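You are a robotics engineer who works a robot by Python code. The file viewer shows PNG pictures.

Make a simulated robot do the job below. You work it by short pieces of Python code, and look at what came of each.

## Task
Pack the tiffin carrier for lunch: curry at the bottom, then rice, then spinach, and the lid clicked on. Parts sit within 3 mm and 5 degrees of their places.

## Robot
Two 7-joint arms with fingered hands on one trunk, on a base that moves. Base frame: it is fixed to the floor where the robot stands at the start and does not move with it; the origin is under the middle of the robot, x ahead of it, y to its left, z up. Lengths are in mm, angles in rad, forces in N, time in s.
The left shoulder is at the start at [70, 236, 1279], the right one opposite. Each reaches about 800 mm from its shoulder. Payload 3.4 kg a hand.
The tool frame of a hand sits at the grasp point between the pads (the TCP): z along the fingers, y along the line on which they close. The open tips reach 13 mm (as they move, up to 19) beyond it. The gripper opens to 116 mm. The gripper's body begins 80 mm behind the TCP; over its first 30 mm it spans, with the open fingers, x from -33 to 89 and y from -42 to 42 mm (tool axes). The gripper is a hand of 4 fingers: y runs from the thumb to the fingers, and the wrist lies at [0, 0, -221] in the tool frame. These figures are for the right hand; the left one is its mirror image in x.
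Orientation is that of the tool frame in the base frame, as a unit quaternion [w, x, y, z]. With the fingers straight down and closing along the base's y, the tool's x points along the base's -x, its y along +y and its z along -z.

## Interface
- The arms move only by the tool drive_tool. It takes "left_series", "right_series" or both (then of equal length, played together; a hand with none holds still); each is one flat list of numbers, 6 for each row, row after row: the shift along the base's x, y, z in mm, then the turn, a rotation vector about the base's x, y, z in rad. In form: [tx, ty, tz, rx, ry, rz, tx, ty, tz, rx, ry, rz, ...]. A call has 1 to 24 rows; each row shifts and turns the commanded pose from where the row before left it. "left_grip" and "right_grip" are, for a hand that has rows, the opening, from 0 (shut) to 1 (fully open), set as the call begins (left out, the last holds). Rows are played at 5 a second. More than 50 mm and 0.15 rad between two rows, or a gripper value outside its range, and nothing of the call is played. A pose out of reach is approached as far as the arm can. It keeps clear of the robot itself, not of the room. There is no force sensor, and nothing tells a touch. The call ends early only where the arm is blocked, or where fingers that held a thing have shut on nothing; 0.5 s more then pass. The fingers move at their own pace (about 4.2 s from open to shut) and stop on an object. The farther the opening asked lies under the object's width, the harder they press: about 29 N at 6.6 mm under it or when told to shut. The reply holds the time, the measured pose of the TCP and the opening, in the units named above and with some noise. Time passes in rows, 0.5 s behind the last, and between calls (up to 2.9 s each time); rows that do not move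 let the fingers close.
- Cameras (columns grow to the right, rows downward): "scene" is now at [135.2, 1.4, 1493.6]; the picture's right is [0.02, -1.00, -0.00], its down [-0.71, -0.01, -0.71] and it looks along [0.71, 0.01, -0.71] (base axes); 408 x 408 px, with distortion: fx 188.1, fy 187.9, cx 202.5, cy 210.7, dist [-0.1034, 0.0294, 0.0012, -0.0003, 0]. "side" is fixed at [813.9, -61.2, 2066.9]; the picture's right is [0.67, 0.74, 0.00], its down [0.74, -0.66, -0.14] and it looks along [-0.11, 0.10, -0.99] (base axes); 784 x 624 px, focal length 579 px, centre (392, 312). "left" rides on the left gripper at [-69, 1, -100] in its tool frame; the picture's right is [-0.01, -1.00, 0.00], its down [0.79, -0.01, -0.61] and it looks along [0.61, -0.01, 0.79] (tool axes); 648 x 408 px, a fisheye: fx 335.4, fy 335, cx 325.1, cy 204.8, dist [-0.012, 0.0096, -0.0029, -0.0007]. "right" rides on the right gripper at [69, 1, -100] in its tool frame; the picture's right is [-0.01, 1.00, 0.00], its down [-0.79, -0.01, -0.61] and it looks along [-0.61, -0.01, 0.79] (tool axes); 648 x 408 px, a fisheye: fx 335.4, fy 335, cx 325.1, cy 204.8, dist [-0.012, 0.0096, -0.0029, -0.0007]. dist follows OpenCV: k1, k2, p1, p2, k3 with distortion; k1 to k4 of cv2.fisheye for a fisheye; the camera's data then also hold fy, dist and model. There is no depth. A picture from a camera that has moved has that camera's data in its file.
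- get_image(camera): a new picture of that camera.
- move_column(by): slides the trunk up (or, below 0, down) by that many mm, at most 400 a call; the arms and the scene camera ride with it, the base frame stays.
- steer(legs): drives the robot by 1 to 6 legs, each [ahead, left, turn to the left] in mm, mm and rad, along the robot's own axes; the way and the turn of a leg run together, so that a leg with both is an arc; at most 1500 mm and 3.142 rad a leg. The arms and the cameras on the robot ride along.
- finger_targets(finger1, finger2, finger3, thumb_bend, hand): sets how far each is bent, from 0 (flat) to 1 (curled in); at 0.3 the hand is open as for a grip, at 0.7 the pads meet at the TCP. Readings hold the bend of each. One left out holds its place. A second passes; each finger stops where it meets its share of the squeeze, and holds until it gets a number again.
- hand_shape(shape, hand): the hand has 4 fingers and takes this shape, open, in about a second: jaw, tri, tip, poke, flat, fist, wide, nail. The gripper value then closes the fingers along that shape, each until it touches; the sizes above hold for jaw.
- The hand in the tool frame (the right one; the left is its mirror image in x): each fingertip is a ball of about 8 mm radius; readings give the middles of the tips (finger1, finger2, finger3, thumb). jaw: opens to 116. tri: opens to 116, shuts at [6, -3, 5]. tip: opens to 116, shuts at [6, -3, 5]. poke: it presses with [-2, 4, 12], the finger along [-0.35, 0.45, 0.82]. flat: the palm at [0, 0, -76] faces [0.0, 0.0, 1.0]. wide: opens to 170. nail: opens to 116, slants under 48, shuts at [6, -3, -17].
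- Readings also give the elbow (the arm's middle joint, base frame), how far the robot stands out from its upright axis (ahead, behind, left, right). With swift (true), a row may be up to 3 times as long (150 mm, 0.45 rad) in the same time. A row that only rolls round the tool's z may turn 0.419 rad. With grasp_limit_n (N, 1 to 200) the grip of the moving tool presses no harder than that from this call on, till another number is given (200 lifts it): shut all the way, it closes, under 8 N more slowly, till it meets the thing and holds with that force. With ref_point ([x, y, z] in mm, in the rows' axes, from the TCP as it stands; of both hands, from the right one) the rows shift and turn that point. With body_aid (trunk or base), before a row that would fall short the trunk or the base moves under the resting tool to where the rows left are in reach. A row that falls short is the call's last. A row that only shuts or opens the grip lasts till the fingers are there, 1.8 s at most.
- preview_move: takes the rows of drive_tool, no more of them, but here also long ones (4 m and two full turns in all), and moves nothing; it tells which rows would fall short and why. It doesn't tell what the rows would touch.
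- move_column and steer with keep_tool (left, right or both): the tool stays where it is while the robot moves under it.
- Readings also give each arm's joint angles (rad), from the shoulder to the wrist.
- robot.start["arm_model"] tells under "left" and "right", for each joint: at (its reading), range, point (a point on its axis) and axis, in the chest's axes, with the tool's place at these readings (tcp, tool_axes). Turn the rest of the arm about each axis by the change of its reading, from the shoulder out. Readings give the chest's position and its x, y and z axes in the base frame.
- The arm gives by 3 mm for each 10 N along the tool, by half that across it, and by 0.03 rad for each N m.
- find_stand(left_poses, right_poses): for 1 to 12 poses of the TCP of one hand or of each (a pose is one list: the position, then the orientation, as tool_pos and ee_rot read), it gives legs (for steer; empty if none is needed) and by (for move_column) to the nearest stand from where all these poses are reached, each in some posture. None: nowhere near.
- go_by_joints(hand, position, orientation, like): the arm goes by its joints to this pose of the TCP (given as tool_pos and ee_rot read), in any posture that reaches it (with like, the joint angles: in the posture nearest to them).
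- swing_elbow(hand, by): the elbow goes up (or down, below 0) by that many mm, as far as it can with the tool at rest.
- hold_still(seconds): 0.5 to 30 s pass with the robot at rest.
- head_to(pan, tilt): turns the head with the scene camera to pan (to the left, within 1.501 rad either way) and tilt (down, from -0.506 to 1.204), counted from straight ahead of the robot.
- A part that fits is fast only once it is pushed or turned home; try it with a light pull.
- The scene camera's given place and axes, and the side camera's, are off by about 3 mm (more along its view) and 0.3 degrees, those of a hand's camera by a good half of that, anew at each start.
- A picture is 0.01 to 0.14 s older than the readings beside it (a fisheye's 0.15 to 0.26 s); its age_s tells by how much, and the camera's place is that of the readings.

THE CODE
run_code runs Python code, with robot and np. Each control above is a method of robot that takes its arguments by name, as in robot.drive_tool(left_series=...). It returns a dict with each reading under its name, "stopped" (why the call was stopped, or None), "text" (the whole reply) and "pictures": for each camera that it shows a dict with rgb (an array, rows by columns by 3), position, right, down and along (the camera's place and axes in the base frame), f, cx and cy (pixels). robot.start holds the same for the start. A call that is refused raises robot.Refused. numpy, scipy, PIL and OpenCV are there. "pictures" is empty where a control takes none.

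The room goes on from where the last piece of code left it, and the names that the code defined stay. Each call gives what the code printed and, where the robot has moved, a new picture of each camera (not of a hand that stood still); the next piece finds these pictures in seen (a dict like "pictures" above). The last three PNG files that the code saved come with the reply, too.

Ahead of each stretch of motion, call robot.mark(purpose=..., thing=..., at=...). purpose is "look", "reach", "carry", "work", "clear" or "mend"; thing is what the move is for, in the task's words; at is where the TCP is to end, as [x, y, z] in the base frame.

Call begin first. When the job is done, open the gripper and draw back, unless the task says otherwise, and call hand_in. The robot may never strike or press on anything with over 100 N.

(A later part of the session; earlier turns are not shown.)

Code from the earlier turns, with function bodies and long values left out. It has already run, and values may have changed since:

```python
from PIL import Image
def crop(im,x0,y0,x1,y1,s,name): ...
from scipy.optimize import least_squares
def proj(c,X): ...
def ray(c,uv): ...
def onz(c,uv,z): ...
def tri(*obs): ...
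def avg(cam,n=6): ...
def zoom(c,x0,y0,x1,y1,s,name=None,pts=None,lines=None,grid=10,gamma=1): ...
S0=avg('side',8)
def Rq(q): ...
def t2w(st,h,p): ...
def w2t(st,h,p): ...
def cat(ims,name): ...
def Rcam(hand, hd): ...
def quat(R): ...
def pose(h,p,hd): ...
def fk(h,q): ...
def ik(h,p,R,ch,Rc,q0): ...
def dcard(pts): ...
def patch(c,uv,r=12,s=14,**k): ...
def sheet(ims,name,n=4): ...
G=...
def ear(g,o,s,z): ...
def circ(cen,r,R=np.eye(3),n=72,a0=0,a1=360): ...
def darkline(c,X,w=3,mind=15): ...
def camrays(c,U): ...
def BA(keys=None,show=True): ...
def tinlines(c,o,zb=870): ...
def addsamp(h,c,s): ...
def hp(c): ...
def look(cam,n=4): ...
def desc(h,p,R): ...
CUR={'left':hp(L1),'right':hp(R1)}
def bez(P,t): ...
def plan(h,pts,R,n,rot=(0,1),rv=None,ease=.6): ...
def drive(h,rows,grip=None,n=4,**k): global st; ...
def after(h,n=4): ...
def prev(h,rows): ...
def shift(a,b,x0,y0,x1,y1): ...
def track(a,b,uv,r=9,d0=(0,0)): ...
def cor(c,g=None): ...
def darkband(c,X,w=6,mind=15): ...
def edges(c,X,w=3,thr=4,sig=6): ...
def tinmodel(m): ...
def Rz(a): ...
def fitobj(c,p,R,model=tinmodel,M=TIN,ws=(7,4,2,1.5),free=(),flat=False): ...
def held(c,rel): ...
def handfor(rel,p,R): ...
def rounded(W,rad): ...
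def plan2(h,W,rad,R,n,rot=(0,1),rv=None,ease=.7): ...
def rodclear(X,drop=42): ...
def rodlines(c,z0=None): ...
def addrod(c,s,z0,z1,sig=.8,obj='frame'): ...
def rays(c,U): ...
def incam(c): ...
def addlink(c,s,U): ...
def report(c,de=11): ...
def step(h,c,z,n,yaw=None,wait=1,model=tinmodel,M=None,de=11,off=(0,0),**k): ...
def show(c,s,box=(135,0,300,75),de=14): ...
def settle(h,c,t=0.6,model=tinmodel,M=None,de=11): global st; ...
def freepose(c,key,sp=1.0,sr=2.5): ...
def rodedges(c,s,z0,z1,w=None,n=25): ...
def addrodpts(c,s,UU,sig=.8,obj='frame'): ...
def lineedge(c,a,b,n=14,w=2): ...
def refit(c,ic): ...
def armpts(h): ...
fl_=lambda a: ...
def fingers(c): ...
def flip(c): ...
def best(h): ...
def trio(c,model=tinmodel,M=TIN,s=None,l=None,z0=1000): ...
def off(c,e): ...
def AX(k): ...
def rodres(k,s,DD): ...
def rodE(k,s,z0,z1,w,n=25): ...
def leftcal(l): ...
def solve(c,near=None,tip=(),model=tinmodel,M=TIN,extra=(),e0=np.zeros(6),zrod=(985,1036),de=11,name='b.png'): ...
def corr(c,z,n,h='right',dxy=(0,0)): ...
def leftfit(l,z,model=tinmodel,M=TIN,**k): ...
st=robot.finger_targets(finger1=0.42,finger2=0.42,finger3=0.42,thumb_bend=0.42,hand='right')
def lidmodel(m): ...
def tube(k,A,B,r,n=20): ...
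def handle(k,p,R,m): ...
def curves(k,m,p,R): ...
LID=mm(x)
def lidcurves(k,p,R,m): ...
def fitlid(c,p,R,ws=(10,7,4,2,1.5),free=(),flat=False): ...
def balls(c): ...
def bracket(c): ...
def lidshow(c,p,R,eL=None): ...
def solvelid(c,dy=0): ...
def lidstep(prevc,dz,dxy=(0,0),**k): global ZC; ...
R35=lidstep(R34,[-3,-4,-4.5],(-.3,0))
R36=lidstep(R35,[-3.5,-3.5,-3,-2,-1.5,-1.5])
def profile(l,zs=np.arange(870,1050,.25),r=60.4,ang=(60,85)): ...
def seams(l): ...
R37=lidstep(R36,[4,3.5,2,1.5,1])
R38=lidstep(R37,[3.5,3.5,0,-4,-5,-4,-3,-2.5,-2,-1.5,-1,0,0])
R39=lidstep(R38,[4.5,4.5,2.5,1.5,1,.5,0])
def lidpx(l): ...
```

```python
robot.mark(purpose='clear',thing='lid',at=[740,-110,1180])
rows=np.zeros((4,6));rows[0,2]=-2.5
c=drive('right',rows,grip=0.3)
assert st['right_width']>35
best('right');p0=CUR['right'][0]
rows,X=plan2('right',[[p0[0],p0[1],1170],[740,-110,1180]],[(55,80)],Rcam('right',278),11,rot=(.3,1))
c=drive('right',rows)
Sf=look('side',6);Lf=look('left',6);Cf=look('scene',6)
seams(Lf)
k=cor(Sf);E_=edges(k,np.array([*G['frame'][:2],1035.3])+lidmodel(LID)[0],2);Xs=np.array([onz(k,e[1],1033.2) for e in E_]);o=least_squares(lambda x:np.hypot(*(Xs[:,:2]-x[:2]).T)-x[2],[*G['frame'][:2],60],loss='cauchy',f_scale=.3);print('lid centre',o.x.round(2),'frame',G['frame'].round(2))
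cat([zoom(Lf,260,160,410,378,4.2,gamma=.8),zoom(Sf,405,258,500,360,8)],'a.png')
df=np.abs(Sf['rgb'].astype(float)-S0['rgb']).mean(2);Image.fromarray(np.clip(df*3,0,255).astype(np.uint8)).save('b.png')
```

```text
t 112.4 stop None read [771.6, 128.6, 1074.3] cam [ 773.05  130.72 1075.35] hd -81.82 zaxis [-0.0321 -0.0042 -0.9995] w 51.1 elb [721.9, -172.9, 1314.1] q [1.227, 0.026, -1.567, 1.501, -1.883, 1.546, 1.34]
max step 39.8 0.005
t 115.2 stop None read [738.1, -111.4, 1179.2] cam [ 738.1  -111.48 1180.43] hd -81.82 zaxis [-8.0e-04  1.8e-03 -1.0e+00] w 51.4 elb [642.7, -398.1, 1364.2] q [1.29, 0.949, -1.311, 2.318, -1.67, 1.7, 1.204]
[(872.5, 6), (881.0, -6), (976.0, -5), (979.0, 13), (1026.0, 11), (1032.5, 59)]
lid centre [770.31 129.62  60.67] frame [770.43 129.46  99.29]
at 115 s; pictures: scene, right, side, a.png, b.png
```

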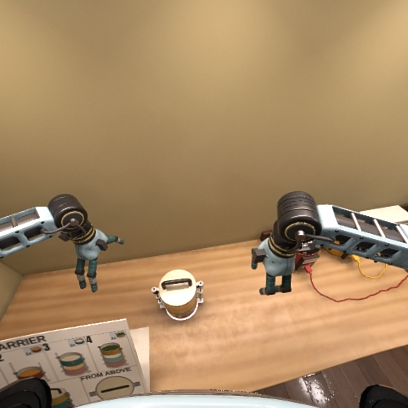

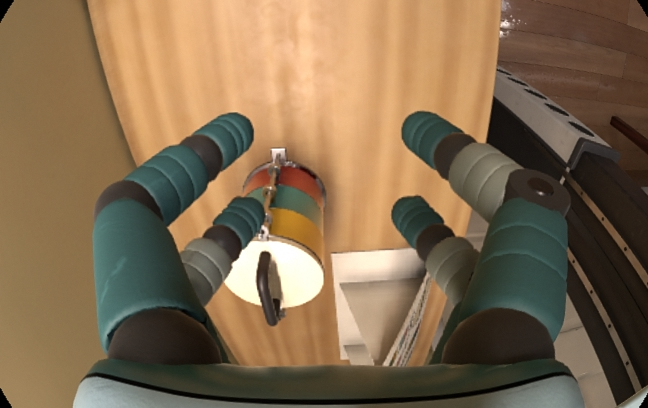

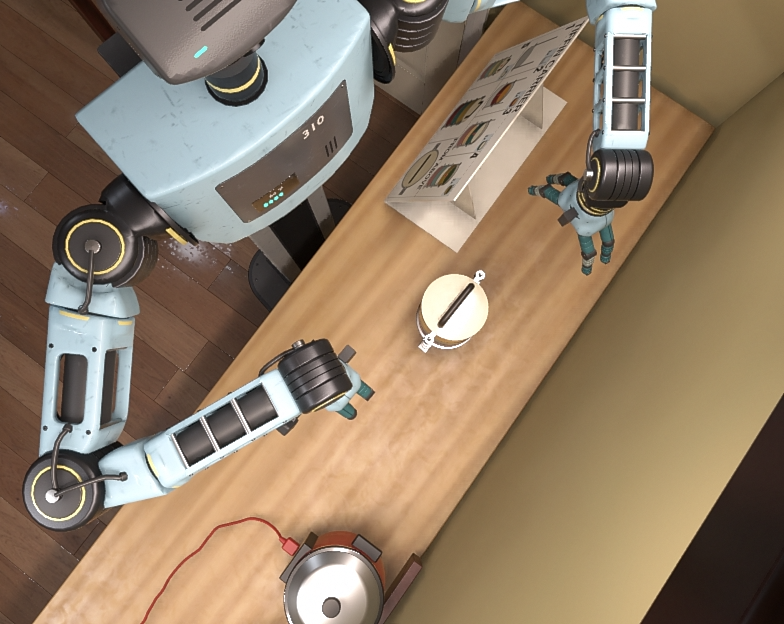

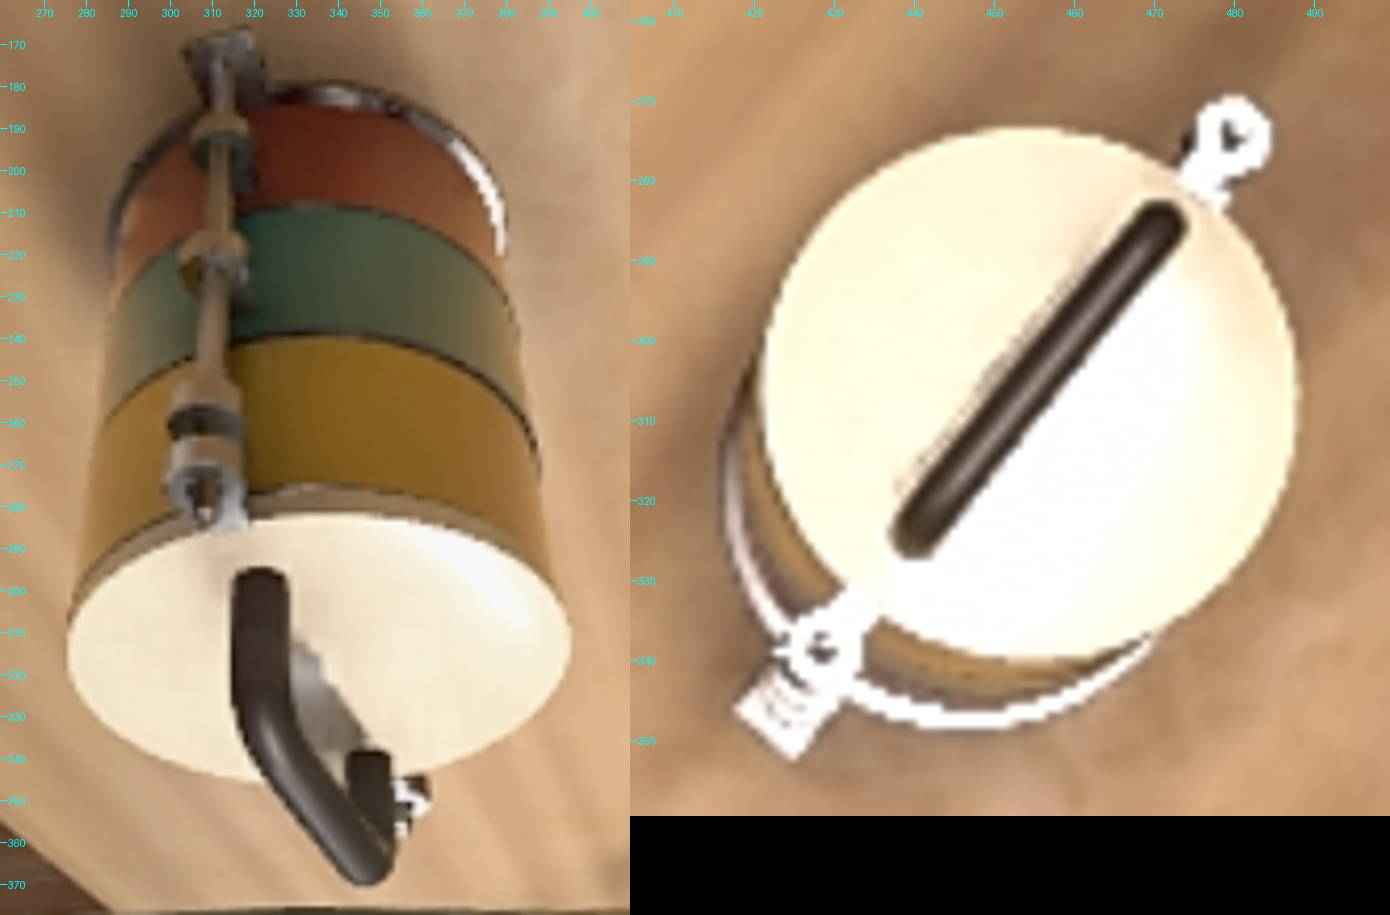

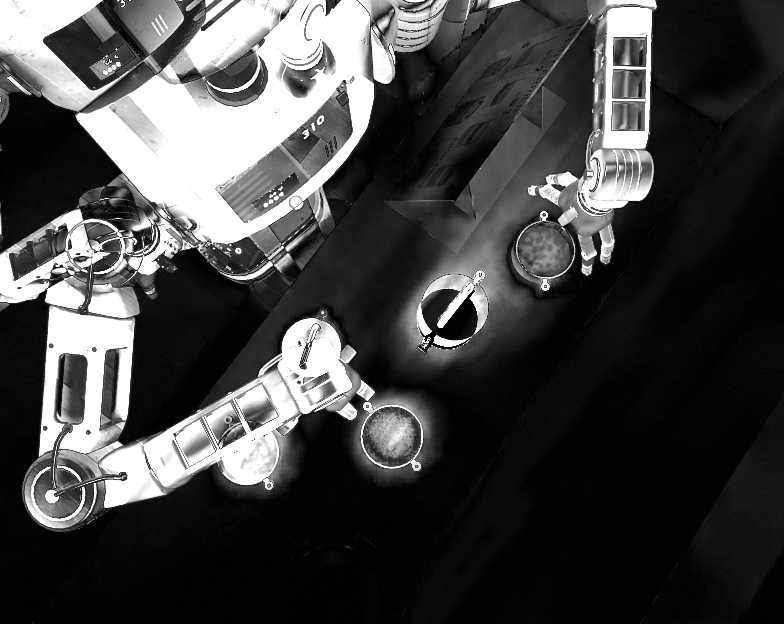

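Request:
hand_in()

```text
Handed in.
```

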